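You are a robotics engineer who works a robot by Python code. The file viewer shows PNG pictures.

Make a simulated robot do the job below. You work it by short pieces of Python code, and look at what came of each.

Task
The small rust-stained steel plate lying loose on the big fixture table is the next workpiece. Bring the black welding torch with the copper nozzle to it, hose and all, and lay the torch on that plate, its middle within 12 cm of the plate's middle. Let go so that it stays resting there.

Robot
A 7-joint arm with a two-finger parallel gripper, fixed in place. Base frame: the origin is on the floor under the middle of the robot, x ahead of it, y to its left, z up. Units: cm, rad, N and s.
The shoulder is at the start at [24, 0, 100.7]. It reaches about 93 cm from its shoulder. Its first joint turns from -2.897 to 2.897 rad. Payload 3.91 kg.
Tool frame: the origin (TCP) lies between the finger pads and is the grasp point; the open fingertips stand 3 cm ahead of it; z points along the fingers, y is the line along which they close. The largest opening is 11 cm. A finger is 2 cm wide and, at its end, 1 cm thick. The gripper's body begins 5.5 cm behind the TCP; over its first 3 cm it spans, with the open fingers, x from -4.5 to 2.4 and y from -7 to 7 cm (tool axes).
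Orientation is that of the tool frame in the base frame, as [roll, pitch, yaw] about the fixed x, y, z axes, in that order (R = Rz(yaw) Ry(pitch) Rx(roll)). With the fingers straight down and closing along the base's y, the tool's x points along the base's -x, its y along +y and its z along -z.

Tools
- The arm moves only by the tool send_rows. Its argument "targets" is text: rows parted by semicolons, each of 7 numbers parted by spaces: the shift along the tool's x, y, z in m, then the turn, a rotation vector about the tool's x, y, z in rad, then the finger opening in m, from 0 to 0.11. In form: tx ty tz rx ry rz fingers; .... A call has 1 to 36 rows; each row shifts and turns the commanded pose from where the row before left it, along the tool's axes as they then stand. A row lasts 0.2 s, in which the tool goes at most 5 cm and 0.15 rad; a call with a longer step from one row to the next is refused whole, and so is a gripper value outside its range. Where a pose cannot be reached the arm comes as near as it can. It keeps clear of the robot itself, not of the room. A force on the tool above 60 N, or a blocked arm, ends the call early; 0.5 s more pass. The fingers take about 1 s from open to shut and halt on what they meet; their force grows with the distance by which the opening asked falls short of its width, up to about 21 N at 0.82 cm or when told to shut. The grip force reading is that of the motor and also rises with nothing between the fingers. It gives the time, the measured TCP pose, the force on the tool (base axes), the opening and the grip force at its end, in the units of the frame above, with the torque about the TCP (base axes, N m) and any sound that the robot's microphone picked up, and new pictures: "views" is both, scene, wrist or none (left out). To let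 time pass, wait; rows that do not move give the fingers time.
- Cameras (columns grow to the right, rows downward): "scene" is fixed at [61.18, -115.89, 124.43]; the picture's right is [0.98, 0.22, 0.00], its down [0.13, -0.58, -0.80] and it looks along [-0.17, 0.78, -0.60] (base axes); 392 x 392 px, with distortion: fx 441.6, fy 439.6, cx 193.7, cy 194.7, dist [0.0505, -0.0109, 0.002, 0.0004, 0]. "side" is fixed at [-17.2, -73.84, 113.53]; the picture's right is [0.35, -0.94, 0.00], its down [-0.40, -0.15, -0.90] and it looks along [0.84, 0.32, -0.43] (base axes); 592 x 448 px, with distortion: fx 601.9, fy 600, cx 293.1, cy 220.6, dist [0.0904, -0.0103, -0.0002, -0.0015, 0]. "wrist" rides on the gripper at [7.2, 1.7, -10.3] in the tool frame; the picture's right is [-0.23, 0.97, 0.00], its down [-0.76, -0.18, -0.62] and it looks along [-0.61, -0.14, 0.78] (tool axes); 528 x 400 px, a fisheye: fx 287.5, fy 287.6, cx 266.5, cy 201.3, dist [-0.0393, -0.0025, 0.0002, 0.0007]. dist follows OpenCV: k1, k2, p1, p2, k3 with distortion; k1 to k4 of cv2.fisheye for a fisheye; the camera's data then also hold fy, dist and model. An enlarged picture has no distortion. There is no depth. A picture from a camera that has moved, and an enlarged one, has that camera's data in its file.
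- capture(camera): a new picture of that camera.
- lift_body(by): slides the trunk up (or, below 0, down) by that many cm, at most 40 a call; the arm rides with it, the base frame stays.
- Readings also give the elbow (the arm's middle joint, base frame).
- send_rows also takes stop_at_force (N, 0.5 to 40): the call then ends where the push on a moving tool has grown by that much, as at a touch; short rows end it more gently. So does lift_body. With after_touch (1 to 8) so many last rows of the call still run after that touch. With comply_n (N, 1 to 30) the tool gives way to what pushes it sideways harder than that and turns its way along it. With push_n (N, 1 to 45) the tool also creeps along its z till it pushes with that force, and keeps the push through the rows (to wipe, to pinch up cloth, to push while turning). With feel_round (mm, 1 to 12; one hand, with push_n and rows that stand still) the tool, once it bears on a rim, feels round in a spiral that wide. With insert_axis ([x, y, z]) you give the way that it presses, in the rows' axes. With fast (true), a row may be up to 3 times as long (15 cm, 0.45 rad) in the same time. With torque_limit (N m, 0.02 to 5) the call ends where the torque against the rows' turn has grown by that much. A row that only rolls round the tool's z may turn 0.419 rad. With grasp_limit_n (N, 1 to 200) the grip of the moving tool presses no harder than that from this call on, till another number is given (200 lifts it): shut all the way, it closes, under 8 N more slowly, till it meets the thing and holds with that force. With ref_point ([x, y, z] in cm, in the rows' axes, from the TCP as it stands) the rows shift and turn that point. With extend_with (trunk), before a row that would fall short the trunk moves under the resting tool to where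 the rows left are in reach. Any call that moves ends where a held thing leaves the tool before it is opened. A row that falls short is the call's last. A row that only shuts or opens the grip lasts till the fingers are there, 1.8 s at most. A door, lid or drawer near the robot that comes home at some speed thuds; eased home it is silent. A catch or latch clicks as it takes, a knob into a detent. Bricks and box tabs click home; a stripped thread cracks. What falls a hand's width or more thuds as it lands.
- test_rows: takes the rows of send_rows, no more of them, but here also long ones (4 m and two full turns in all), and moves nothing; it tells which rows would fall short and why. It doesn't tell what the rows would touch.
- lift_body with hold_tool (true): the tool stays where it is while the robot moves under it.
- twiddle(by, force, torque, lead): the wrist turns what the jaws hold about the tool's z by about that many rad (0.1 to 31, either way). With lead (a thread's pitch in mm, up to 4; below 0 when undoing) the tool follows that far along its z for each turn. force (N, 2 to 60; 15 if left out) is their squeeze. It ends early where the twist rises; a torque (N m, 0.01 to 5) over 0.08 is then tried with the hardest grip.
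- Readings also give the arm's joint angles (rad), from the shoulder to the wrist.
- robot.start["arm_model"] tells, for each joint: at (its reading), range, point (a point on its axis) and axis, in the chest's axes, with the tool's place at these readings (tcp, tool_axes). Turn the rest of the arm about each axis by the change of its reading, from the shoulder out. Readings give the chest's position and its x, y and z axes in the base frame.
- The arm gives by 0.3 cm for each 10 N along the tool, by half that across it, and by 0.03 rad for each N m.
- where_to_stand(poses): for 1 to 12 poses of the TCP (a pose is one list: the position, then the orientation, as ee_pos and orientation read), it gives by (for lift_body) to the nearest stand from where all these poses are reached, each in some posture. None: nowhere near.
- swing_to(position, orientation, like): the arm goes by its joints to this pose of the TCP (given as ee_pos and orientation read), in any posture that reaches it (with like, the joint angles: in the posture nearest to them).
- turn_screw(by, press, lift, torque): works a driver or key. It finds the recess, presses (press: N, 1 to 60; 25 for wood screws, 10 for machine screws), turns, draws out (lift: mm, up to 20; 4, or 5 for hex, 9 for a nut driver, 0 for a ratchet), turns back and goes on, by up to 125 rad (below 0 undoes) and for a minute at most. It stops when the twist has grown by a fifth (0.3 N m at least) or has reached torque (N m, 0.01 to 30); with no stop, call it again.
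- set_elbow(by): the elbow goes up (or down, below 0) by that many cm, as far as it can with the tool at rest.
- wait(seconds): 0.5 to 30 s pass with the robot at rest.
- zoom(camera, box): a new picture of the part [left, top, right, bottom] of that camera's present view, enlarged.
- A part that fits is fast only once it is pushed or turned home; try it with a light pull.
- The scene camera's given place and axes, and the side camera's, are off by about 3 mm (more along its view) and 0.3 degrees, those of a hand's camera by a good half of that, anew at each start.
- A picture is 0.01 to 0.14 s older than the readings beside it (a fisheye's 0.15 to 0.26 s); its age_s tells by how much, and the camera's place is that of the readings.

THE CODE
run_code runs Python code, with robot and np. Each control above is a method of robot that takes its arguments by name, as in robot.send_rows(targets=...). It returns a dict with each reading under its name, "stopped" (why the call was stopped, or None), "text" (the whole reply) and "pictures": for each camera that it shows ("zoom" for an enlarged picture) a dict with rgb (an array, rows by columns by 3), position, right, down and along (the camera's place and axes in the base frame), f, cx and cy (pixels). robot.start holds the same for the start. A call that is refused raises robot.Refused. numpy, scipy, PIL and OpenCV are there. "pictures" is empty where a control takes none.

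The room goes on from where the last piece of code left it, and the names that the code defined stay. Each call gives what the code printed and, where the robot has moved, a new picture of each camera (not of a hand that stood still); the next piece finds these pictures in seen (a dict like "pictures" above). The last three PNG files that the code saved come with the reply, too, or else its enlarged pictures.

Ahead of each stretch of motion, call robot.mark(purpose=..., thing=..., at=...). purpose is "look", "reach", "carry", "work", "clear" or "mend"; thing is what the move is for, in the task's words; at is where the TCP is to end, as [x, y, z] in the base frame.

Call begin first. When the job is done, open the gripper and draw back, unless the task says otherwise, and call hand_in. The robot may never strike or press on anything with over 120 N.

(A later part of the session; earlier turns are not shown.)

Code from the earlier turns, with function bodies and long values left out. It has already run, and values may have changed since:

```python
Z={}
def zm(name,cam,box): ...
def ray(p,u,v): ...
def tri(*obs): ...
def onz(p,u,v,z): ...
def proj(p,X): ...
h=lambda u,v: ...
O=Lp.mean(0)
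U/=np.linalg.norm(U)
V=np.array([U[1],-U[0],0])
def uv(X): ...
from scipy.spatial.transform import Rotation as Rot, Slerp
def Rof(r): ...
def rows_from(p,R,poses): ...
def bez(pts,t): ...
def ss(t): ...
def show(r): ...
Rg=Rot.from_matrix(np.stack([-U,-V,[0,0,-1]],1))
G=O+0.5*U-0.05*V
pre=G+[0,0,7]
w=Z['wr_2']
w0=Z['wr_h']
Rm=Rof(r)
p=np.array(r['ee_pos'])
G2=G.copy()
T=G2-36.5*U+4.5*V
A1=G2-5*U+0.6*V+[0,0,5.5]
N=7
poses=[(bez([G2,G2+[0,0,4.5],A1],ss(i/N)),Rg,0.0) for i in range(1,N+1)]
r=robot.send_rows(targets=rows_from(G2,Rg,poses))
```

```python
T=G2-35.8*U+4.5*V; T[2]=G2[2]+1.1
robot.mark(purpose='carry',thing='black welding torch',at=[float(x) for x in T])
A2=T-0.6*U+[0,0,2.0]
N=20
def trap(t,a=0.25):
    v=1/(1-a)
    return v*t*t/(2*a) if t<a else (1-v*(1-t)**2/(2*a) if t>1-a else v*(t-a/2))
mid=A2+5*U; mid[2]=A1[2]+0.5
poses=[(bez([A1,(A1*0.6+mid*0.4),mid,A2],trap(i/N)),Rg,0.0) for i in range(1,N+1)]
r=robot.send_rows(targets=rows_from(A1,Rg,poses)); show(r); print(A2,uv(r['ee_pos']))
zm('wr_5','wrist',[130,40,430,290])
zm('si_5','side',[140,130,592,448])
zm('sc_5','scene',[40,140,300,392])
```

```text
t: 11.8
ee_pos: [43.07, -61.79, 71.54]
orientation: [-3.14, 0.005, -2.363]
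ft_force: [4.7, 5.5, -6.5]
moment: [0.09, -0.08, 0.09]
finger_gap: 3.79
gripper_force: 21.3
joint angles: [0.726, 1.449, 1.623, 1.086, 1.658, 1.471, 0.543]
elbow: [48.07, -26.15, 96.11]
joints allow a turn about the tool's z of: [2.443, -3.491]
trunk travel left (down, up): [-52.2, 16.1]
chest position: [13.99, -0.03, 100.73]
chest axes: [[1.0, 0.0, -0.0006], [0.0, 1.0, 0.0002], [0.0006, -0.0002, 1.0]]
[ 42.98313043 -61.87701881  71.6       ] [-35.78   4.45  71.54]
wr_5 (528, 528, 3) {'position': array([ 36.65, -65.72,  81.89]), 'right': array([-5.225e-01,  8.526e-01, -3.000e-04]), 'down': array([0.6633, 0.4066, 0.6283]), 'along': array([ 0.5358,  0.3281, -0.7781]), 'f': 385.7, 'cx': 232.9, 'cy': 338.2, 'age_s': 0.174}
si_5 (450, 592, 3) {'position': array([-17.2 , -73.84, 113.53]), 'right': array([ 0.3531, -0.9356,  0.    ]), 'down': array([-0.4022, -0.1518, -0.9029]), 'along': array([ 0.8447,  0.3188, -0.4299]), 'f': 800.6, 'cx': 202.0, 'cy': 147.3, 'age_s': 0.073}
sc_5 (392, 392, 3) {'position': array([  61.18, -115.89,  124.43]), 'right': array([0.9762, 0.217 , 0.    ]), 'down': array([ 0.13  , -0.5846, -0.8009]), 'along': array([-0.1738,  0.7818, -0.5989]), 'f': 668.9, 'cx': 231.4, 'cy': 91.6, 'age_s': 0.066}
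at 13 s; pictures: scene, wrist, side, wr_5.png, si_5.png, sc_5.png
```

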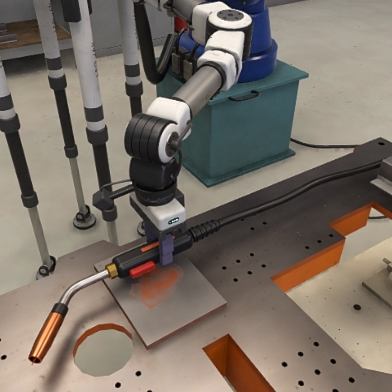

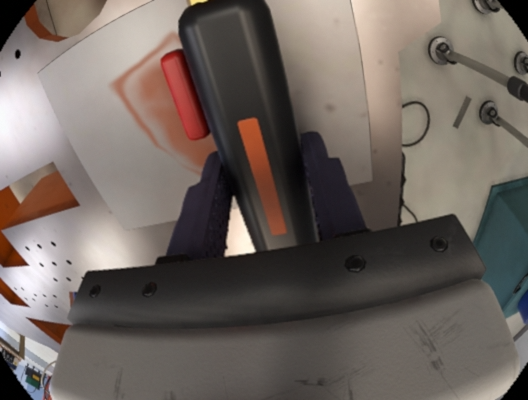

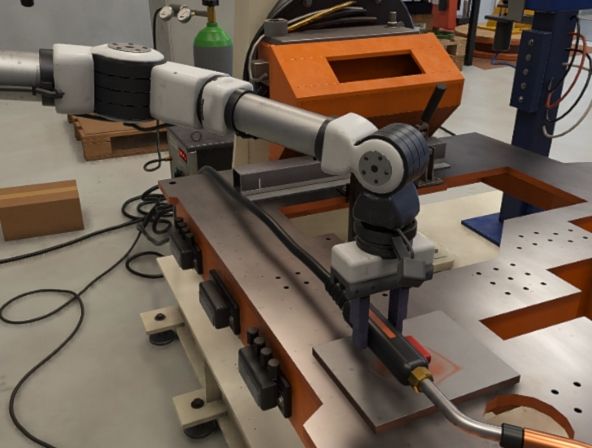

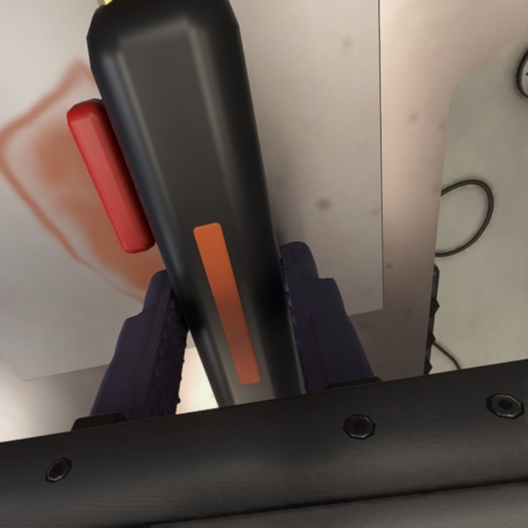

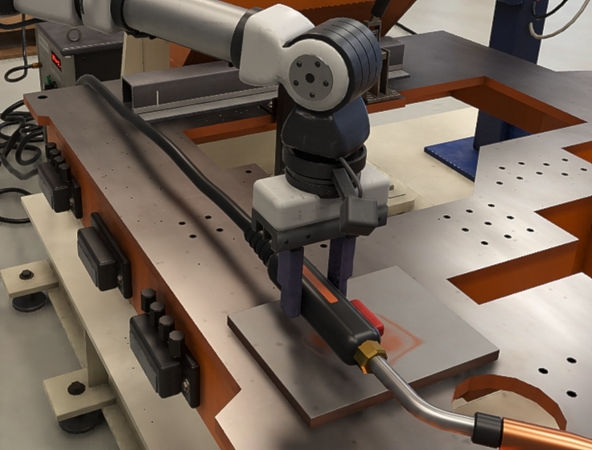

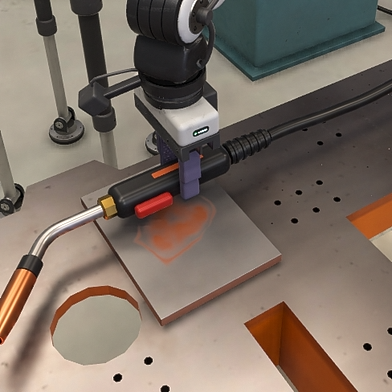

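```python
T2=A2+1.5*U; T2[2]=69.7
robot.mark(purpose='carry',thing='black welding torch',at=[float(x) for x in T2])
N=6
poses=[(bez([A2,[T2[0],T2[1],70.7],T2],ss(i/N)),Rg,0.0) for i in range(1,N+1)]+[(T2,Rg,0.0)]*2
r=robot.send_rows(targets=rows_from(A2,Rg,poses)); show(r); print(T2,uv(r['ee_pos']))
zm('si_6','side',[290,260,560,448])
zm('si_6b','side',[140,130,380,320])
zm('sc_6','scene',[20,190,260,392])
```

```text
t: 14.6
ee_pos: [43.89, -60.75, 69.87]
orientation: [3.141, -0.008, -2.364]
ft_force: [1.2, 0.9, -2.0]
mean force: [1.23, 1.74, -2.69]
moment: [-0.08, 0.15, 0.07]
finger_gap: 3.79
gripper_force: 21.1
joint angles: [0.686, 1.424, 1.639, 1.121, 1.67, 1.44, 0.546]
elbow: [49.49, -25.33, 95.25]
joints allow a turn about the tool's z of: [2.443, -3.491]
trunk travel left (down, up): [-52.2, 16.1]
chest position: [13.96, -0.03, 100.74]
chest axes: [[1.0, 0.0, -0.0002], [0.0, 1.0, 0.0001], [0.0002, -0.0001, 1.0]]
[ 44.05357095 -60.82623001  69.7       ] [-34.46   4.28  69.87]
si_6 (450, 592, 3) {'position': array([-17.2 , -73.84, 113.53]), 'right': array([ 0.3531, -0.9356,  0.    ]), 'down': array([-0.4022, -0.1518, -0.9029]), 'along': array([ 0.8447,  0.3188, -0.4299]), 'f': 1339.6, 'cx': 6.8, 'cy': -56.7, 'age_s': 0.068}
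si_6b (450, 592, 3) {'position': array([-17.2 , -73.84, 113.53]), 'right': array([ 0.3531, -0.9356,  0.    ]), 'down': array([-0.4022, -0.1518, -0.9029]), 'along': array([ 0.8447,  0.3188, -0.4299]), 'f': 1426.3, 'cx': 373.2, 'cy': 214.7, 'age_s': 0.068}
sc_6 (392, 392, 3) {'position': array([  61.18, -115.89,  124.43]), 'right': array([0.9762, 0.217 , 0.    ]), 'down': array([ 0.13  , -0.5846, -0.8009]), 'along': array([-0.1738,  0.7818, -0.5989]), 'f': 725.2, 'cx': 283.1, 'cy': 66.3, 'age_s': 0.047}
at 15 s; pictures: scene, wrist, side, si_6.png, si_6b.png, sc_6.png
```

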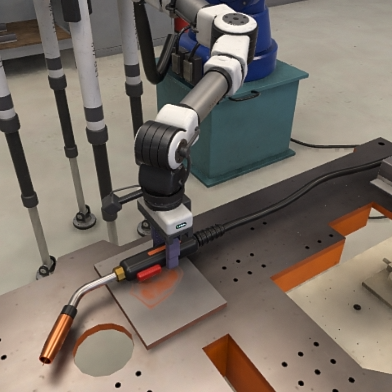

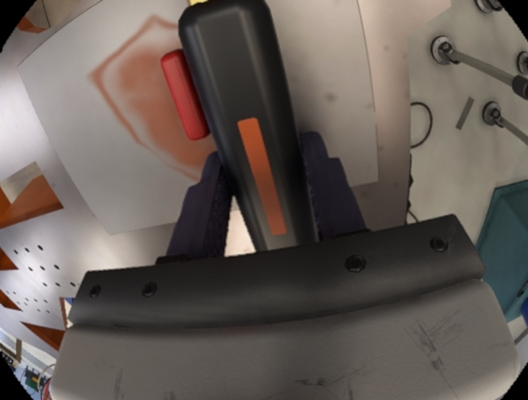

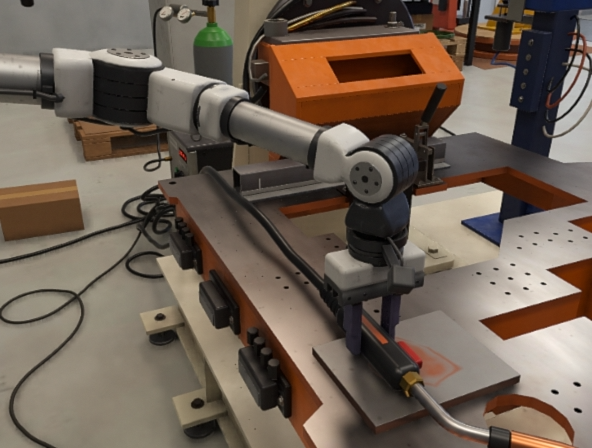

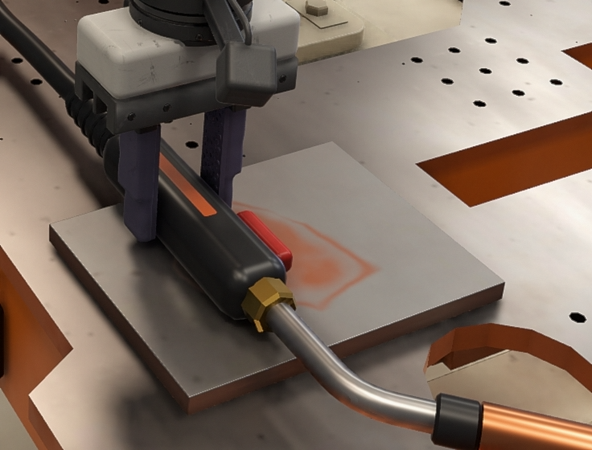

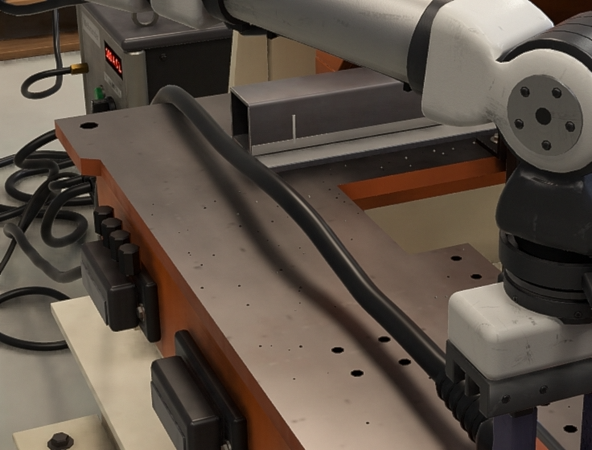

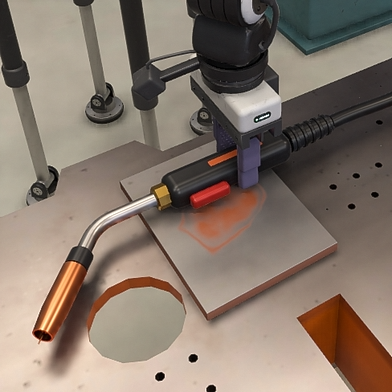

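```python
r=robot.wait(seconds=1.0); show(r)
```

```text
t: 15.6
ee_pos: [43.9, -60.74, 69.86]
orientation: [3.141, -0.01, -2.364]
ft_force: [0.9, 1.3, -3.2]
mean force: [1.06, 0.58, -2.79]
moment: [-0.12, 0.2, 0.08]
finger_gap: 3.79
gripper_force: 20.9
joint angles: [0.686, 1.424, 1.637, 1.121, 1.67, 1.44, 0.546]
elbow: [49.23, -25.05, 94.99]
trunk travel left (down, up): [-52.2, 16.1]
chest position: [13.96, -0.03, 100.73]
chest axes: [[1.0, 0.0, -0.0002], [0.0, 1.0, 0.0001], [0.0002, -0.0001, 1.0]]
at 16 s; pictures: scene, wrist, side
```

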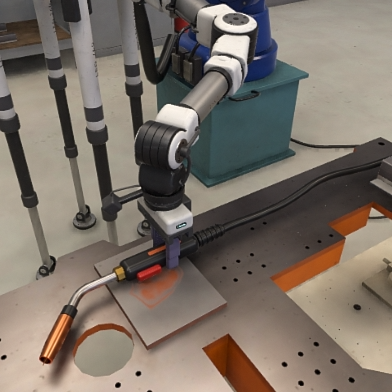

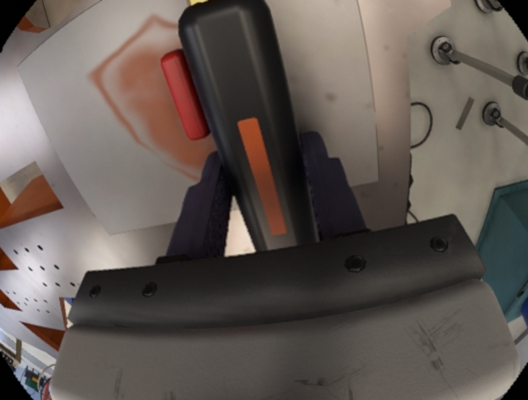

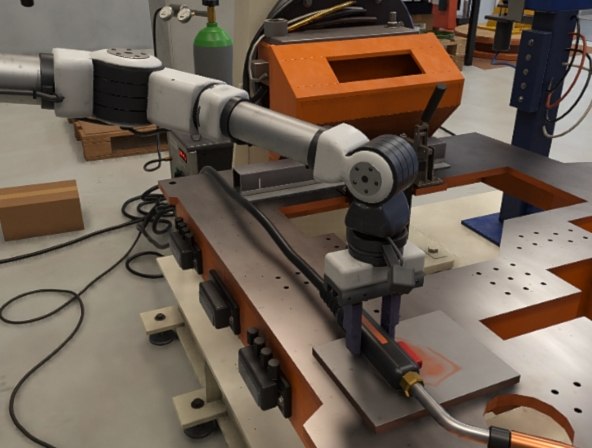

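```python
T3=T2-[0,0,0.12]
E=T3+[0,0,14]
robot.mark(purpose='clear',thing='black welding torch',at=[float(x) for x in E])
r=robot.send_rows(targets=rows_from(T2,Rg,[(T3,Rg,0.0),(T3,Rg,0.075)])); show(r)
zm('wr_7','wrist',[130,40,430,290])
zm('si_7','side',[290,260,560,448])
zm('sc_7','scene',[20,190,260,392])
```

```text
t: 16.7
ee_pos: [43.98, -60.85, 69.7]
orientation: [-3.137, -0.001, -2.362]
ft_force: [-0.3, 0.2, 0.7]
moment: [-0.01, 0.0, 0.0]
finger_gap: 7.46
gripper_force: 0.0
joint angles: [0.688, 1.422, 1.644, 1.119, 1.677, 1.438, 0.545]
elbow: [49.38, -25.41, 94.97]
joints allow a turn about the tool's z of: [2.443, -3.491]
trunk travel left (down, up): [-52.2, 16.1]
chest position: [13.95, -0.02, 100.73]
chest axes: [[1.0, 0.0, 0.0], [0.0, 1.0, 0.0], [0.0, 0.0, 1.0]]
wr_7 (528, 528, 3) {'position': array([ 37.52, -64.67,  79.96]), 'right': array([-0.521 ,  0.8535, -0.007 ]), 'down': array([0.6648, 0.4109, 0.6239]), 'along': array([ 0.5353,  0.3204, -0.7815]), 'f': 385.7, 'cx': 232.9, 'cy': 338.2, 'age_s': 0.171}
si_7 (450, 592, 3) {'position': array([-17.2 , -73.84, 113.53]), 'right': array([ 0.3531, -0.9356,  0.    ]), 'down': array([-0.4022, -0.1518, -0.9029]), 'along': array([ 0.8447,  0.3188, -0.4299]), 'f': 1339.6, 'cx': 6.8, 'cy': -56.7, 'age_s': 0.07}
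sc_7 (392, 392, 3) {'position': array([  61.18, -115.89,  124.43]), 'right': array([0.9762, 0.217 , 0.    ]), 'down': array([ 0.13  , -0.5846, -0.8009]), 'along': array([-0.1738,  0.7818, -0.5989]), 'f': 725.2, 'cx': 283.1, 'cy': 66.3, 'age_s': 0.053}
at 18 s; pictures: scene, wrist, side, wr_7.png, si_7.png, sc_7.png
```

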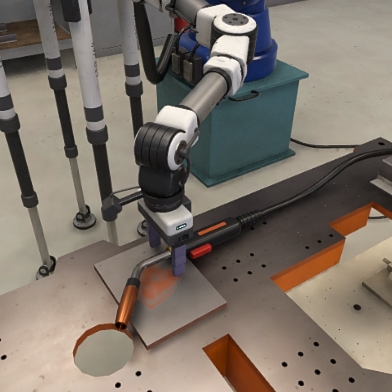

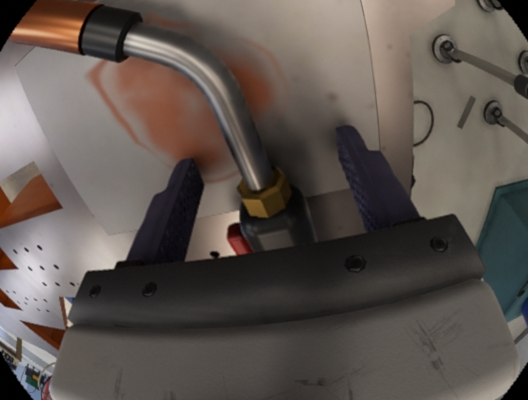

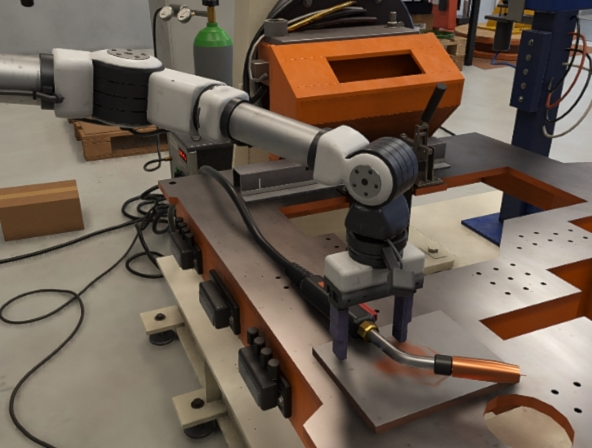

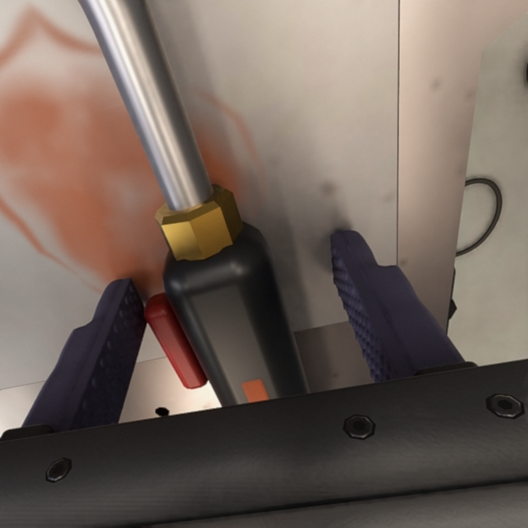

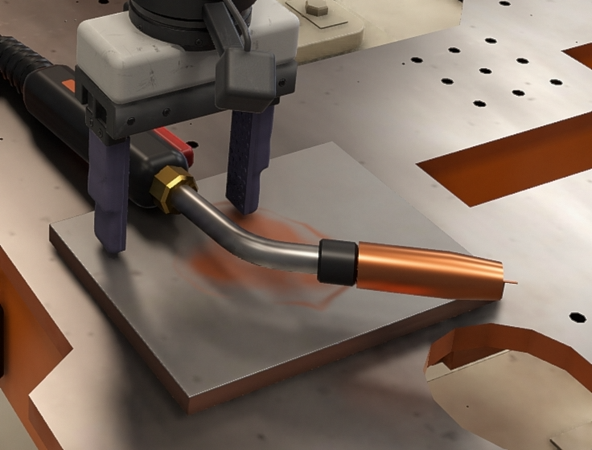

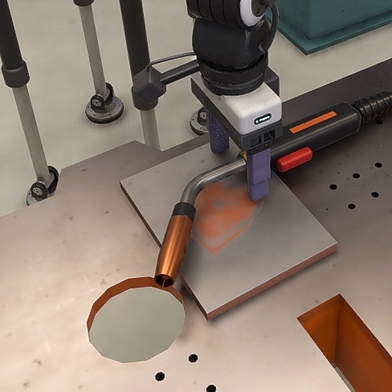

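```python
import time
time.sleep(1.5)
zm('si_8','side',[100,130,400,360])
zm('sc_8','scene',[95,130,392,350])
zm('si_8b','side',[100,130,260,290])
print(robot.capture(camera='wrist')['text'])
```

```text
si_8 (450, 592, 3) {'position': array([-17.2 , -73.84, 113.53]), 'right': array([ 0.3531, -0.9356,  0.    ]), 'down': array([-0.4022, -0.1518, -0.9029]), 'along': array([ 0.8447,  0.3188, -0.4299]), 'f': 1180.3, 'cx': 378.7, 'cy': 177.7, 'age_s': 0.061}
sc_8 (392, 392, 3) {'position': array([  61.18, -115.89,  124.43]), 'right': array([0.9762, 0.217 , 0.    ]), 'down': array([ 0.13  , -0.5846, -0.8009]), 'along': array([-0.1738,  0.7818, -0.5989]), 'f': 587.4, 'cx': 130.9, 'cy': 136.2, 'age_s': 0.107}
si_8b (450, 592, 3) {'position': array([-17.2 , -73.84, 113.53]), 'right': array([ 0.3531, -0.9356,  0.    ]), 'down': array([-0.4022, -0.1518, -0.9029]), 'along': array([ 0.8447,  0.3188, -0.4299]), 'f': 1693.1, 'cx': 611.0, 'cy': 254.9, 'age_s': 0.061}
taken
at 18 s; pictures: si_8.png, sc_8.png, si_8b.png
```

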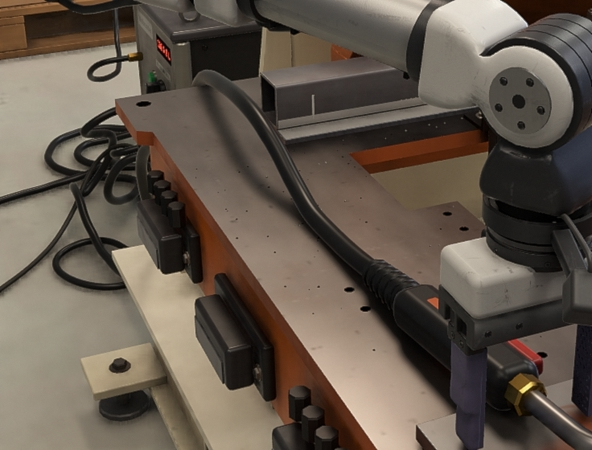

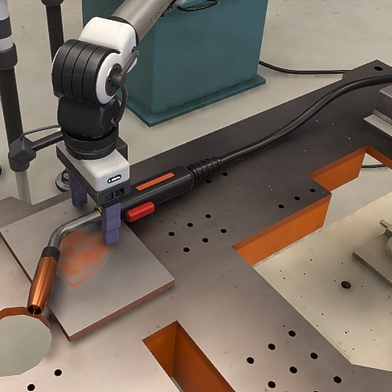

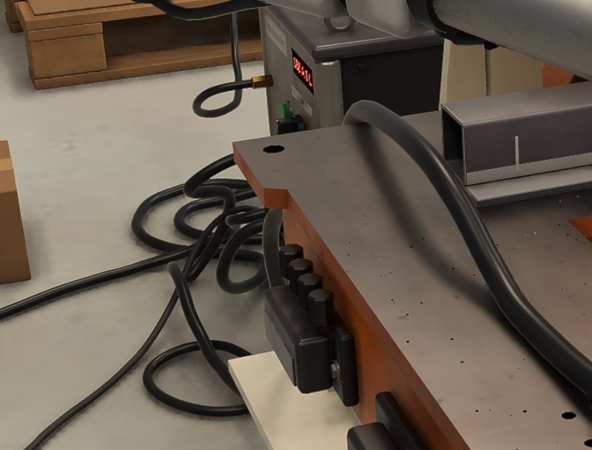

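```python
zm('si_9','side',[110,170,210,290])
zm('sc_9','scene',[165,195,275,285])
zm('sc_9b','scene',[250,120,392,240])
print([ (onz(Z['si_h'],*p,1),uv(onz(Z['si_h'],*p,1))) for p in [(262,352),(240,410),(243,445)]])
print([ (onz(Z['si_8b'],*p,1),uv(onz(Z['si_8b'],*p,1))) for p in [(175,268),(195,330),(230,380),(272,280)]])
print([ (onz(Z['si_6b'],*p,1),uv(onz(Z['si_6b'],*p,1))) for p in [(8,228),(35,260),(75,275)]])
```

```text
si_9 (450, 592, 3) {'position': array([-17.2 , -73.84, 113.53]), 'right': array([ 0.3531, -0.9356,  0.    ]), 'down': array([-0.4022, -0.1518, -0.9029]), 'along': array([ 0.8447,  0.3188, -0.4299]), 'f': 2258.9, 'cx': 791.7, 'cy': 189.8, 'age_s': 0.061}
sc_9 (392, 392, 3) {'position': array([  61.18, -115.89,  124.43]), 'right': array([0.9762, 0.217 , 0.    ]), 'down': array([ 0.13  , -0.5846, -0.8009]), 'along': array([-0.1738,  0.7818, -0.5989]), 'f': 1575.9, 'cx': 102.2, 'cy': 34.1, 'age_s': 0.107}
sc_9b (392, 392, 3) {'position': array([  61.18, -115.89,  124.43]), 'right': array([0.9762, 0.217 , 0.    ]), 'down': array([ 0.13  , -0.5846, -0.8009]), 'along': array([-0.1738,  0.7818, -0.5989]), 'f': 1235.8, 'cx': -157.5, 'cy': 237.2, 'age_s': 0.107}
[(array([159.17,  44.84,   1.  ]), array([121.77,   9.69,   1.  ])), (array([143.55,  38.85,   1.  ]), array([106.43,   3.02,   1.  ])), (array([135.82,  33.56,   1.  ]), array([97.21,  1.38,  1.  ]))]
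[(array([176.15,  70.03,   1.  ]), array([151.54,   3.6 ,   1.  ])), (array([160.02,  55.93,   1.  ]), array([130.15,   2.37,   1.  ])), (array([149.47,  43.56,   1.  ]), array([113.95,   3.8 ,   1.  ])), (array([177.77,  54.07,   1.  ]), array([141.51,  16.13,   1.  ]))]
[(array([175.49,  69.14,   1.  ]), array([150.44,   3.78,   1.  ])), (array([166.4 ,  57.65,   1.  ]), array([135.91,   5.61,   1.  ])), (array([164.04,  48.29,   1.  ]), array([127.66,  10.64,   1.  ]))]
at 18 s; pictures: si_9.png, sc_9.png, sc_9b.png
```

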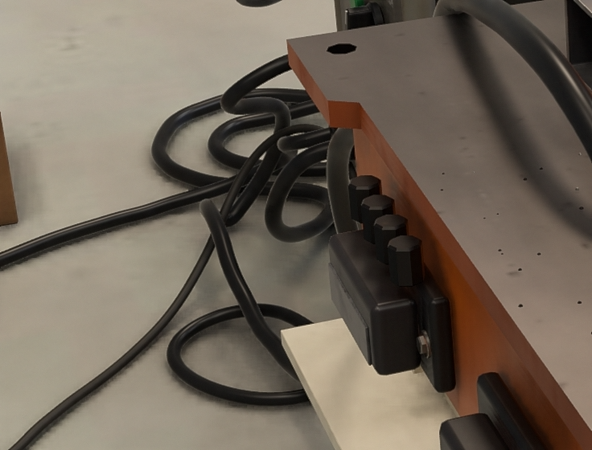

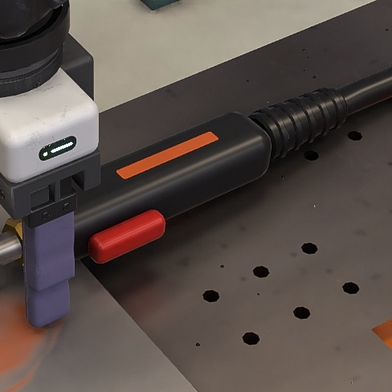

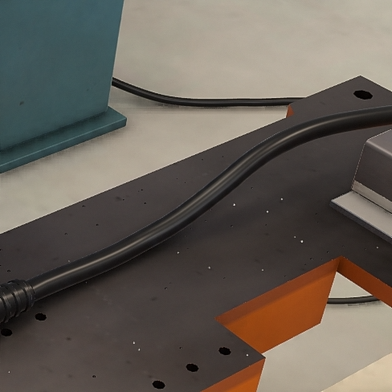

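```python
zm('si_10','side',[275,250,395,345])
zm('wr_10','wrist',[200,160,340,270])
zm('si_10b','side',[190,150,310,290])
```

```text
si_10 (450, 592, 3) {'position': array([-17.2 , -73.84, 113.53]), 'right': array([ 0.3531, -0.9356,  0.    ]), 'down': array([-0.4022, -0.1518, -0.9029]), 'along': array([ 0.8447,  0.3188, -0.4299]), 'f': 2857.5, 'cx': 97.3, 'cy': -140.0, 'age_s': 0.061}
wr_10 (528, 528, 3) {'position': array([ 37.53, -64.67,  79.97]), 'right': array([-0.5212,  0.8534, -0.0069]), 'down': array([0.6646, 0.4111, 0.624 ]), 'along': array([ 0.5353,  0.3206, -0.7815]), 'f': 1036.7, 'cx': 249.9, 'cy': 211.2, 'age_s': 0.183}
si_10b (450, 592, 3) {'position': array([-17.2 , -73.84, 113.53]), 'right': array([ 0.3531, -0.9356,  0.    ]), 'down': array([-0.4022, -0.1518, -0.9029]), 'along': array([ 0.8447,  0.3188, -0.4299]), 'f': 1932.7, 'cx': 433.7, 'cy': 227.0, 'age_s': 0.061}
at 18 s; pictures: si_10.png, wr_10.png, si_10b.png
```

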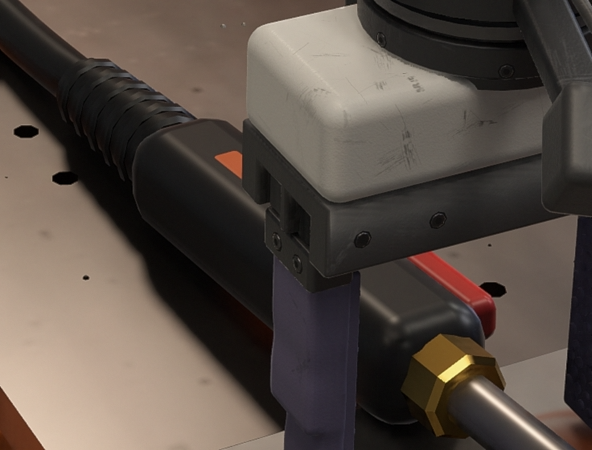

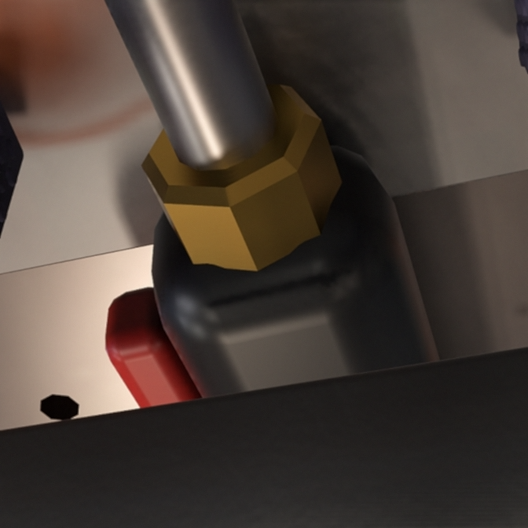

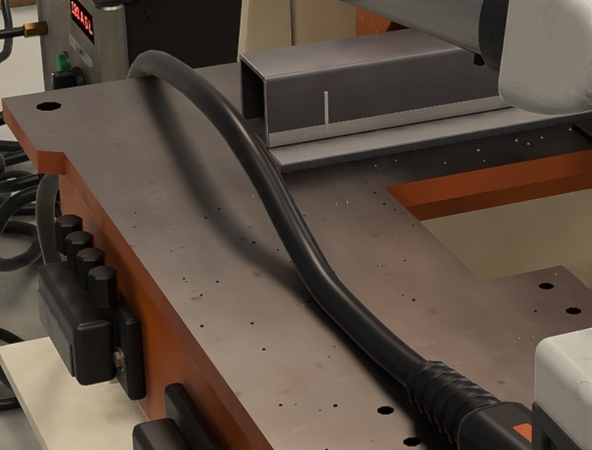

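```python
a,b=Z['sc_9'],Z['si_10']
t1=tri((a,210,131),(b,214,156)); t2=tri((a,219,138),(b,237,151)); print(uv(t1[0]),t1[1],uv(t2[0]),t2[1])
t=tri((b,452,384),(Z['wr_10'],243,178)); print('nut',uv(t[0]),t[1])
t=tri((a,93,247),(b,487,310),(Z['wr_10'],113,322)); print('trig front',uv(t[0]),t[1])
for z in (69.4,69.7,70):
    print(z,[uv(onz(a,*p,z)) for p in [(116,169),(123,179),(210,131),(219,138)]])
# hose on the table
print('hose edge',uv(onz(Z['si_10b'],140,72,66)))
for p in [(100,260),(160,230),(210,195),(260,155),(320,127),(385,120)]:
    best=None
    pts=np.array([(410,375),(370,338),(325,293),(295,245),(270,195),(245,145),(215,103),(180,75),(150,62)],float)
    for i in range(len(pts)-1):
        for s in np.linspace(0,1,20):
            q=pts[i]*(1-s)+pts[i+1]*s; t=tri((Z['sc_9b'],*p),(Z['si_10b'],*q))
            if best is None or t[1][0]<best[1][0]: best=t
    print(uv(best[0]),best[1])
def W(u,v,z): X=O+u*U+v*V; X[2]=z; return X
def tilt(deg): return Rot.from_rotvec(-V*np.radians(deg))*Rg
print(tilt(15).apply([0,0,1]), -U)
for u,v,z,d in [(-48,4,75,0),(-51,3,75,0),(-54,3,78,10),(-56,3,80,15),(-58,3,80,20),(-60,3,82,20)]:
    print(u,v,z,d,robot.test_rows(targets=rows_from(T3,Rg,[(W(-40,4,75),Rg,.075),(W(u,v,z),tilt(d),.075)]))['text'])
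```

```text
[-21.42   3.54  68.96] [0.2, 0.2] [-21.39   4.31  68.96] [0.23, 0.23]
nut [-33.22   4.9   67.99] [0.15, 0.15]
trig front [-31.15   7.28  68.47] [0.15, 0.14, 0.06]
69.4 [array([-27.45,   3.67,  69.4 ]), array([-27.55,   4.52,  69.4 ]), array([-21.51,   3.76,  69.4 ]), array([-21.43,   4.49,  69.4 ])]
69.7 [array([-27.63,   3.96,  69.7 ]), array([-27.73,   4.81,  69.7 ]), array([-21.72,   4.05,  69.7 ]), array([-21.65,   4.77,  69.7 ])]
70 [array([-27.81,   4.24,  70.  ]), array([-27.92,   5.08,  70.  ]), array([-21.94,   4.33,  70.  ]), array([-21.86,   5.05,  70.  ])]
hose edge [34.96  2.61 66.  ]
[-4.28  2.56 66.15] [0.01, 0.01]
[ 1.97  2.46 66.56] [0.03, 0.03]
[ 7.04  2.47 68.03] [0.01, 0.01]
[12.32  2.32 69.95] [0.02, 0.02]
[19.39  2.24 70.23] [0.01, 0.01]
[27.49  2.81 68.59] [0.01, 0.01]
[-0.18470026 -0.18130944 -0.96592583] [-0.71362701 -0.70052587 -0.        ]
-48 4 75 0 every row is in reach
-51 3 75 0 every row is in reach
-54 3 78 10 every row is in reach
-56 3 80 15 every row is in reach
-58 3 80 20 every row is in reach
-60 3 82 20 would fall short: row 2 (row 2: the arm is stretched; short by 1.3 cm and 0.017 rad; no clear posture reaches the last pose from here; it does with the tool turned by [-0.349, -0.349, 0.175] rad about the base axes; with extend_with the robot looks for a place from which the rows are in reach)
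at 18 s; pictures: scene, wrist, side
```

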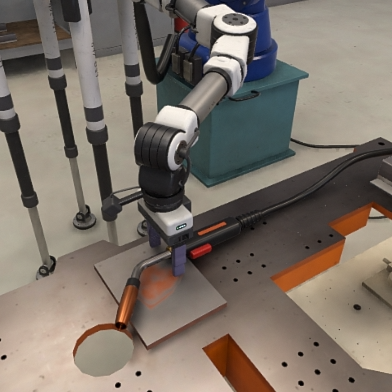

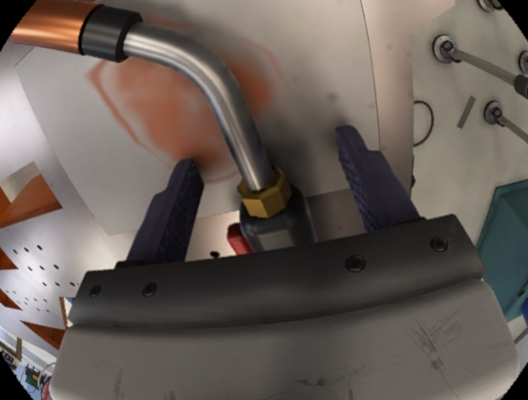

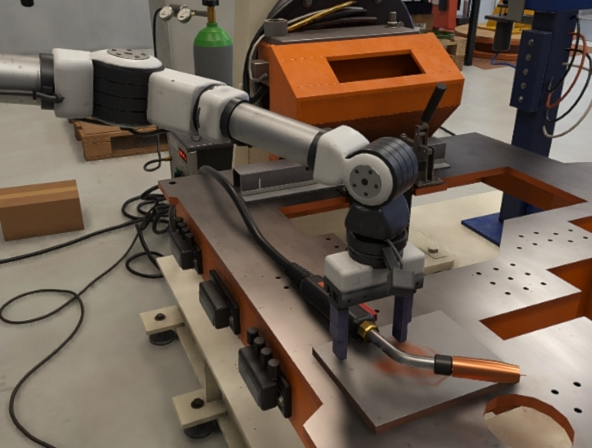

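```python
Rg2=Rot.from_rotvec([0,0,np.radians(3.8)])*tilt(3)
print(uv(O+Rg2.apply([-1,0,0]))-[0,0,O[2]])
G3=W(-23.9,4.1,69.2)
robot.mark(purpose='mend',thing='black welding torch',at=[float(x) for x in G3])
N=8
sl=Slerp([0,1],Rot.concatenate([Rg,Rg2]))
poses=[(bez([T3,W(-33.5,5.5,70.4),W(-26,5.0,70.2),G3],ss(i/N)),sl(ss(i/N)),0.092) for i in range(1,N+1)]
r=robot.send_rows(targets=rows_from(T3,Rg,poses)); show(r); print(uv(r['ee_pos']))
zm('wr_11','wrist',[130,40,430,290])
zm('sc_11','scene',[165,175,275,285])
```

```text
[ 1.   -0.07 -0.05]
t: 19.6
ee_pos: [51.39, -53.2, 69.18]
orientation: [-3.14, -0.046, -2.301]
ft_force: [-0.1, 0.0, 0.4]
moment: [0.01, 0.0, -0.01]
finger_gap: 9.19
gripper_force: 0.1
joint angles: [0.393, 1.396, 1.648, 1.358, 1.703, 1.419, 0.538]
elbow: [55.25, -16.68, 94.35]
joints allow a turn about the tool's z of: [2.443, -4.014]
trunk travel left (down, up): [-52.2, 16.1]
chest position: [13.96, -0.01, 100.76]
chest axes: [[1.0, 0.0, -0.0001], [0.0, 1.0, -0.0001], [0.0001, 0.0001, 1.0]]
[-23.82   4.15  69.18]
wr_11 (528, 528, 3) {'position': array([ 45.47, -57.22,  80.  ]), 'right': array([-0.5744,  0.8185, -0.0131]), 'down': array([0.6578, 0.4711, 0.5878]), 'along': array([ 0.4872,  0.329 , -0.8089]), 'f': 385.7, 'cx': 232.9, 'cy': 338.2, 'age_s': 0.201}
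sc_11 (392, 392, 3) {'position': array([  61.18, -115.89,  124.43]), 'right': array([0.9762, 0.217 , 0.    ]), 'down': array([ 0.13  , -0.5846, -0.8009]), 'along': array([-0.1738,  0.7818, -0.5989]), 'f': 1570.0, 'cx': 102.6, 'cy': 70.3, 'age_s': 0.058}
at 20 s; pictures: scene, wrist, side, wr_11.png, sc_11.png
```

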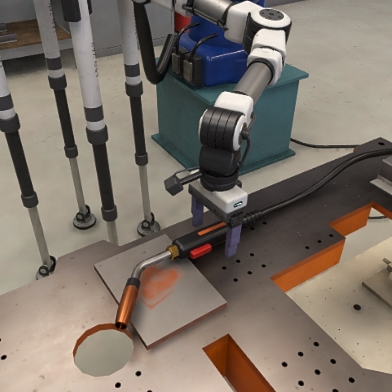

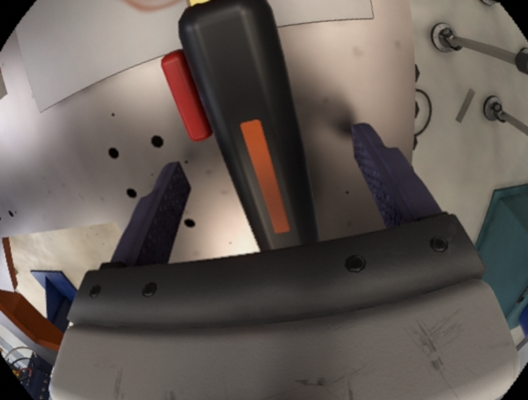

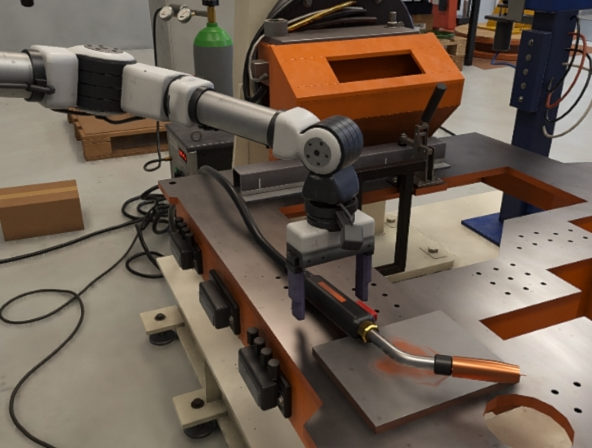

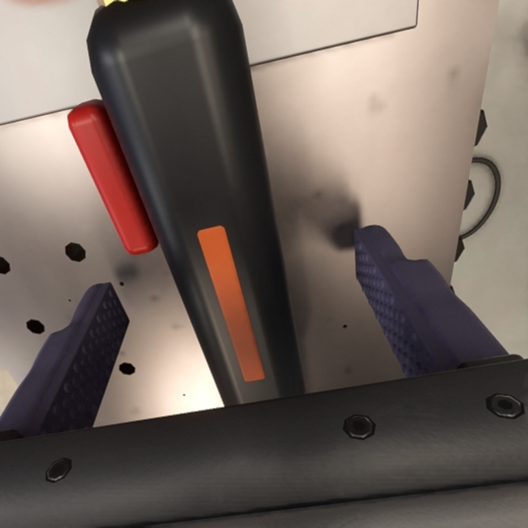

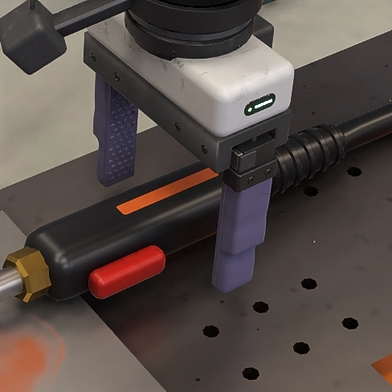

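```python
B1=W(-38,4,76.5); B2=W(-56,3,80.5); R1=tilt(7); R2=tilt(15)
robot.mark(purpose='mend',thing='hose of the black welding torch',at=[float(x) for x in B2])
N=11; sl=Slerp([0,1],Rot.concatenate([Rg2,R1]))
p1=[(G3,Rg2,0.0)]+[(bez([G3,W(-25,4.1,74.5),B1],trap(i/N)),sl(trap(i/N)),0.0) for i in range(1,N+1)]
N=12; sl=Slerp([0,1],Rot.concatenate([R1,R2]))
p2=[(B1+(B2-B1)*i/N,sl(i/N),0.0) for i in range(1,N+1)]
tt=robot.test_rows(targets=rows_from(G3,Rg2,p1+p2))['text']; print(tt)
if 'every row' in tt:
    r=robot.send_rows(targets=rows_from(G3,Rg2,p1)); show(r)
    if r['stopped'] is None and 3.5<r['finger_gap']<4.1 and np.dot(r['ft_force'],U)<11:
        r=robot.send_rows(targets=rows_from(B1,R1,p2),stop_at_force=8); show(r); print(uv(r['ee_pos']))
zm('wr_12','wrist',[130,40,430,290])
zm('si_12','side',[100,130,260,290])
```

```text
every row is in reach
t: 22.8
ee_pos: [43.65, -60.51, 76.09]
orientation: [-3.139, -0.109, -2.358]
ft_force: [0.2, 0.7, -0.4]
moment: [-0.02, 0.01, 0.02]
finger_gap: 0.0
gripper_force: 16.1
joint angles: [0.607, 1.475, 1.552, 1.237, 1.618, 1.461, 0.517]
elbow: [51.52, -23.25, 97.12]
joints allow a turn about the tool's z of: [2.443, -3.491]
trunk travel left (down, up): [-52.2, 16.0]
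chest position: [13.96, -0.01, 100.76]
chest axes: [[1.0, 0.0, -0.0001], [0.0, 1.0, -0.0001], [0.0001, 0.0001, 1.0]]
stopped in row 10: the held thing left the tool; the commanded pose is now the measured one
wr_12 (528, 528, 3) {'position': array([ 37.95, -63.54,  87.21]), 'right': array([-0.5288,  0.8483, -0.0275]), 'down': array([0.708 , 0.4587, 0.5369]), 'along': array([ 0.4681,  0.2644, -0.8432]), 'f': 385.7, 'cx': 232.9, 'cy': 338.2, 'age_s': 0.2}
si_12 (450, 592, 3) {'position': array([-17.2 , -73.84, 113.53]), 'right': array([ 0.3531, -0.9356,  0.    ]), 'down': array([-0.4022, -0.1518, -0.9029]), 'along': array([ 0.8447,  0.3188, -0.4299]), 'f': 1693.1, 'cx': 611.0, 'cy': 254.9, 'age_s': 0.112}
at 23 s; pictures: scene, wrist, side, wr_12.png, si_12.png
```

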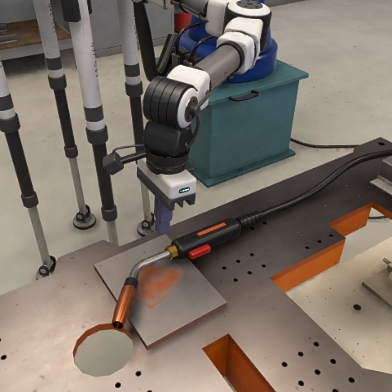

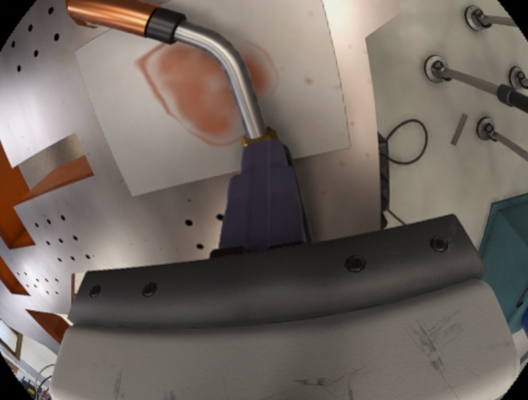

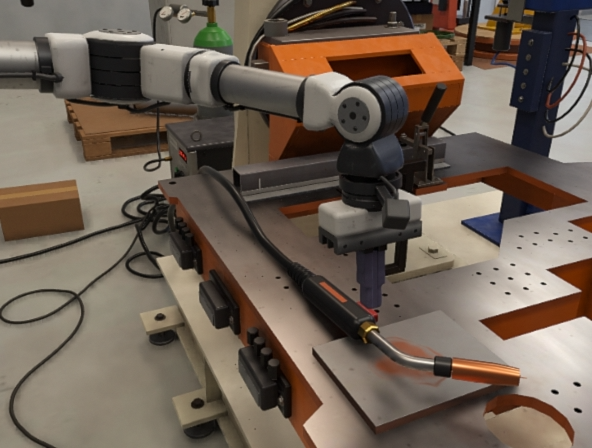

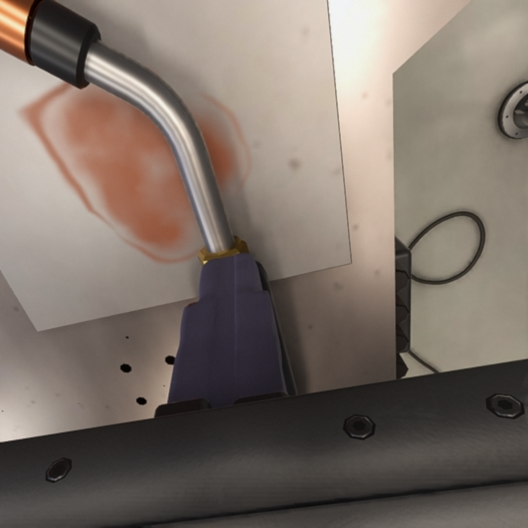

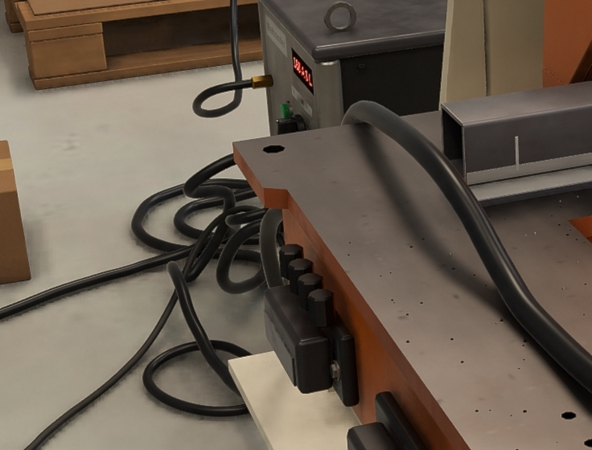

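```python
zm('sc_13','scene',[165,195,275,285])
zm('si_13','side',[275,250,395,345])
print(r['stopped'])
```

```text
sc_13 (392, 392, 3) {'position': array([  61.18, -115.89,  124.43]), 'right': array([0.9762, 0.217 , 0.    ]), 'down': array([ 0.13  , -0.5846, -0.8009]), 'along': array([-0.1738,  0.7818, -0.5989]), 'f': 1575.9, 'cx': 102.2, 'cy': 34.1, 'age_s': 0.091}
si_13 (450, 592, 3) {'position': array([-17.2 , -73.84, 113.53]), 'right': array([ 0.3531, -0.9356,  0.    ]), 'down': array([-0.4022, -0.1518, -0.9029]), 'along': array([ 0.8447,  0.3188, -0.4299]), 'f': 2857.5, 'cx': 97.3, 'cy': -140.0, 'age_s': 0.112}
stopped in row 10: the held thing left the tool; the commanded pose is now the measured one
at 23 s; pictures: sc_13.png, si_13.png
```

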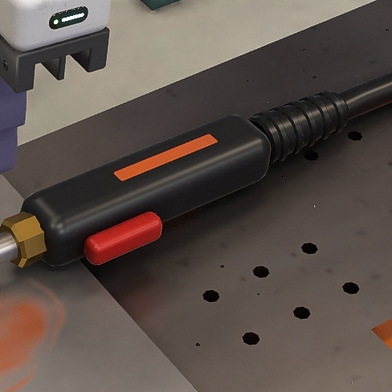

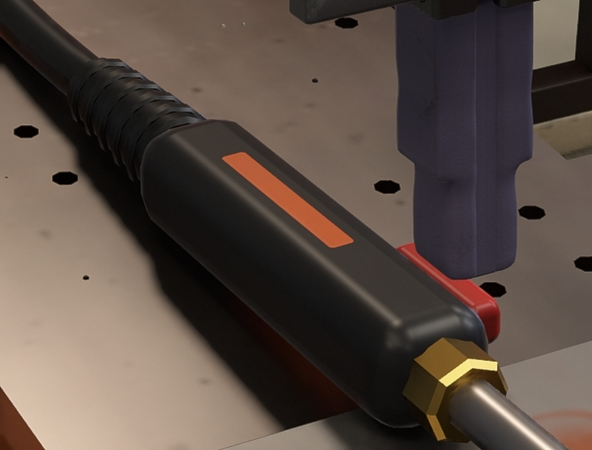

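```python
a,b=Z['sc_13'],Z['si_13']
Lq=np.array([tri((a,*p),(b,*q))[0] for p,q in [((113,171),(330,248)),((120,181),(355,242)),((209,133),(221,157)),((218,141),(244,152))]])
print([uv(x) for x in Lq],uv(Lq.mean(0)))
m=uv(Lq.mean(0))
G4=W(m[0]+0.7,m[1]-0.05,69.15); print(uv(G4))
Rg2=Rot.from_rotvec([0,0,np.radians(3.4)])*tilt(3)
assert np.linalg.norm(G4-G3)<0.6
robot.mark(purpose='mend',thing='black welding torch',at=[float(x) for x in G4])
pc=np.array(r['ee_pos']);Rc=Rof(r)
pre2=G4+[0,0,5.0]
N=7; sl=Slerp([0,1],Rot.concatenate([Rc,Rg2]))
poses=[(bez([pc,G4+[0,0,7],pre2],trap(i/N)),sl(trap(i/N)),0.07) for i in range(1,N+1)]
N=4
poses+=[(pre2+(G4-pre2)*ss(i/N),Rg2,0.07) for i in range(1,N+1)]+[(G4,Rg2,0.0)]
r=robot.send_rows(targets=rows_from(pc,Rc,poses)); show(r); print(uv(r['ee_pos']))
zm('wr_14','wrist',[130,40,430,290])
zm('sc_14','scene',[165,175,275,285])
```

```text
[array([-27.92,   3.98,  69.47]), array([-27.97,   4.77,  69.46]), array([-21.59,   3.69,  68.99]), array([-21.56,   4.47,  68.96])] [-24.76   4.22  69.22]
[-24.06   4.17  69.15]
t: 26.5
ee_pos: [51.14, -53.38, 69.35]
orientation: [-3.14, -0.048, -2.305]
ft_force: [2.8, 0.6, 0.4]
moment: [0.04, 0.0, 0.03]
finger_gap: 3.81
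gripper_force: 20.7
joint angles: [0.396, 1.408, 1.658, 1.356, 1.688, 1.41, 0.539]
elbow: [55.45, -17.14, 94.66]
joints allow a turn about the tool's z of: [2.443, -4.014]
trunk travel left (down, up): [-52.2, 16.0]
chest position: [13.96, -0.02, 100.76]
chest axes: [[1.0, 0.0, -0.0001], [0.0, 1.0, 0.0], [0.0001, 0.0, 1.0]]
[-24.13   4.1   69.35]
wr_14 (528, 528, 3) {'position': array([ 45.39, -57.13,  80.05]), 'right': array([-0.5711,  0.8208, -0.0124]), 'down': array([0.6604, 0.4684, 0.5871]), 'along': array([ 0.4876,  0.3272, -0.8094]), 'f': 385.7, 'cx': 232.9, 'cy': 338.2, 'age_s': 0.182}
sc_14 (392, 392, 3) {'position': array([  61.18, -115.89,  124.43]), 'right': array([0.9762, 0.217 , 0.    ]), 'down': array([ 0.13  , -0.5846, -0.8009]), 'along': array([-0.1738,  0.7818, -0.5989]), 'f': 1570.0, 'cx': 102.6, 'cy': 70.3, 'age_s': 0.105}
at 27 s; pictures: scene, wrist, side, wr_14.png, sc_14.png
```

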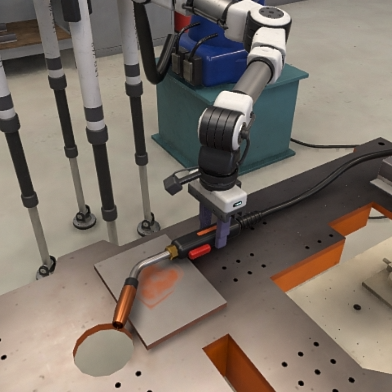

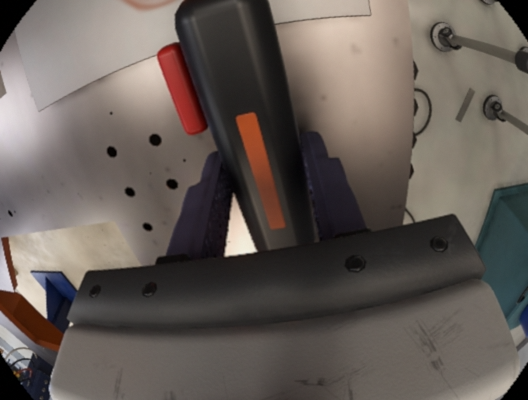

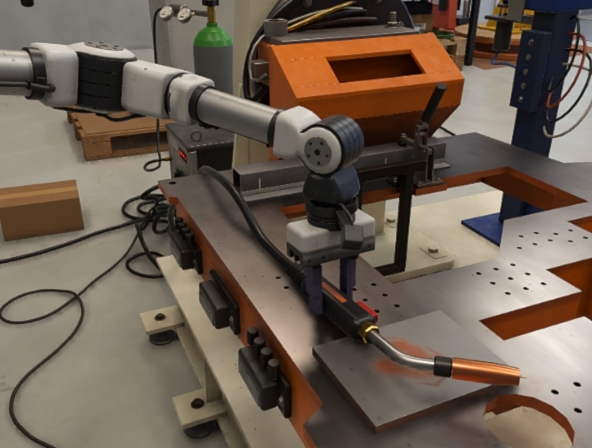

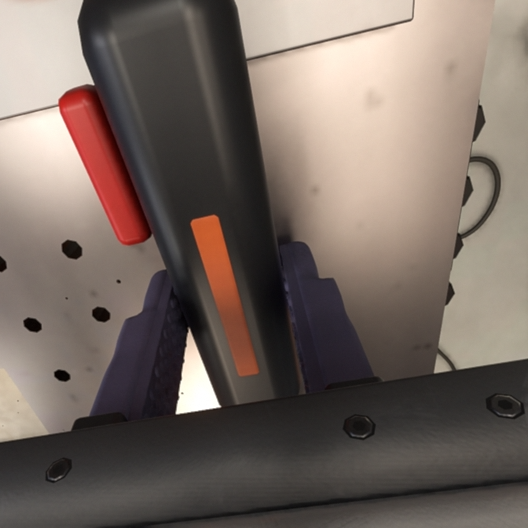

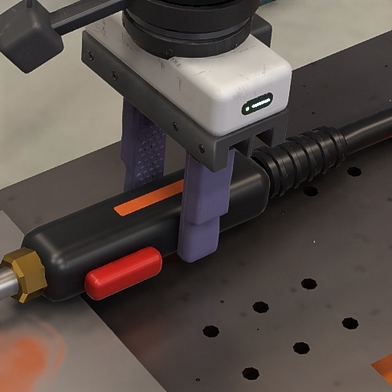

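```python
robot.mark(purpose='mend',thing='hose of the black welding torch',at=[float(x) for x in B2])
N=12; sl=Slerp([0,1],Rot.concatenate([Rg2,R1]))
p1=[(bez([G4,W(-25,4.1,74.5),B1],trap(i/N)),sl(trap(i/N)),0.0) for i in range(1,N+1)]
r=robot.send_rows(targets=rows_from(G4,Rg2,p1)); show(r)
if r['stopped'] is None and 3.5<r['finger_gap']<4.1 and np.dot(r['ft_force'],U)<11:
    r=robot.send_rows(targets=rows_from(B1,R1,p2),stop_at_force=8); show(r); print(uv(r['ee_pos']))
zm('wr_15','wrist',[130,40,430,290])
zm('si_15','side',[100,130,260,290])
```

```text
t: 29.4
ee_pos: [41.14, -62.9, 76.35]
orientation: [3.14, -0.105, -2.364]
ft_force: [5.8, 5.3, -6.5]
moment: [0.24, -0.2, 0.06]
finger_gap: 3.81
gripper_force: 21.0
joint angles: [0.7, 1.491, 1.559, 1.15, 1.597, 1.461, 0.515]
elbow: [49.21, -25.57, 97.97]
joints allow a turn about the tool's z of: [2.443, -3.491]
trunk travel left (down, up): [-52.2, 16.0]
chest position: [13.99, -0.03, 100.75]
chest axes: [[1.0, 0.0, -0.0006], [0.0, 1.0, 0.0002], [0.0006, -0.0002, 1.0]]
t: 37.3
ee_pos: [27.8, -74.85, 80.36]
orientation: [-3.14, -0.243, -2.361]
ft_force: [3.7, 4.2, -7.6]
moment: [0.3, -0.24, -0.01]
finger_gap: 3.81
gripper_force: 21.1
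joint angles: [1.237, 1.538, 1.466, 0.468, 1.527, 1.396, 0.67]
elbow: [32.53, -35.28, 100.03]
joints allow a turn about the tool's z of: [2.269, -3.665]
trunk travel left (down, up): [-52.2, 16.0]
chest position: [13.97, -0.05, 100.75]
chest axes: [[1.0, 0.0, -0.0002], [0.0, 1.0, 0.0004], [0.0002, -0.0004, 1.0]]
[-55.82   3.07  80.36]
wr_15 (528, 528, 3) {'position': array([ 23.33, -76.69,  92.19]), 'right': array([-0.528 ,  0.8475, -0.055 ]), 'down': array([0.7577, 0.4994, 0.42  ]), 'along': array([ 0.3834,  0.1801, -0.9059]), 'f': 385.7, 'cx': 232.9, 'cy': 338.2, 'age_s': 0.181}
si_15 (450, 592, 3) {'position': array([-17.2 , -73.84, 113.53]), 'right': array([ 0.3531, -0.9356,  0.    ]), 'down': array([-0.4022, -0.1518, -0.9029]), 'along': array([ 0.8447,  0.3188, -0.4299]), 'f': 1693.1, 'cx': 611.0, 'cy': 254.9, 'age_s': 0.083}
at 38 s; pictures: scene, wrist, side, wr_15.png, si_15.png
```

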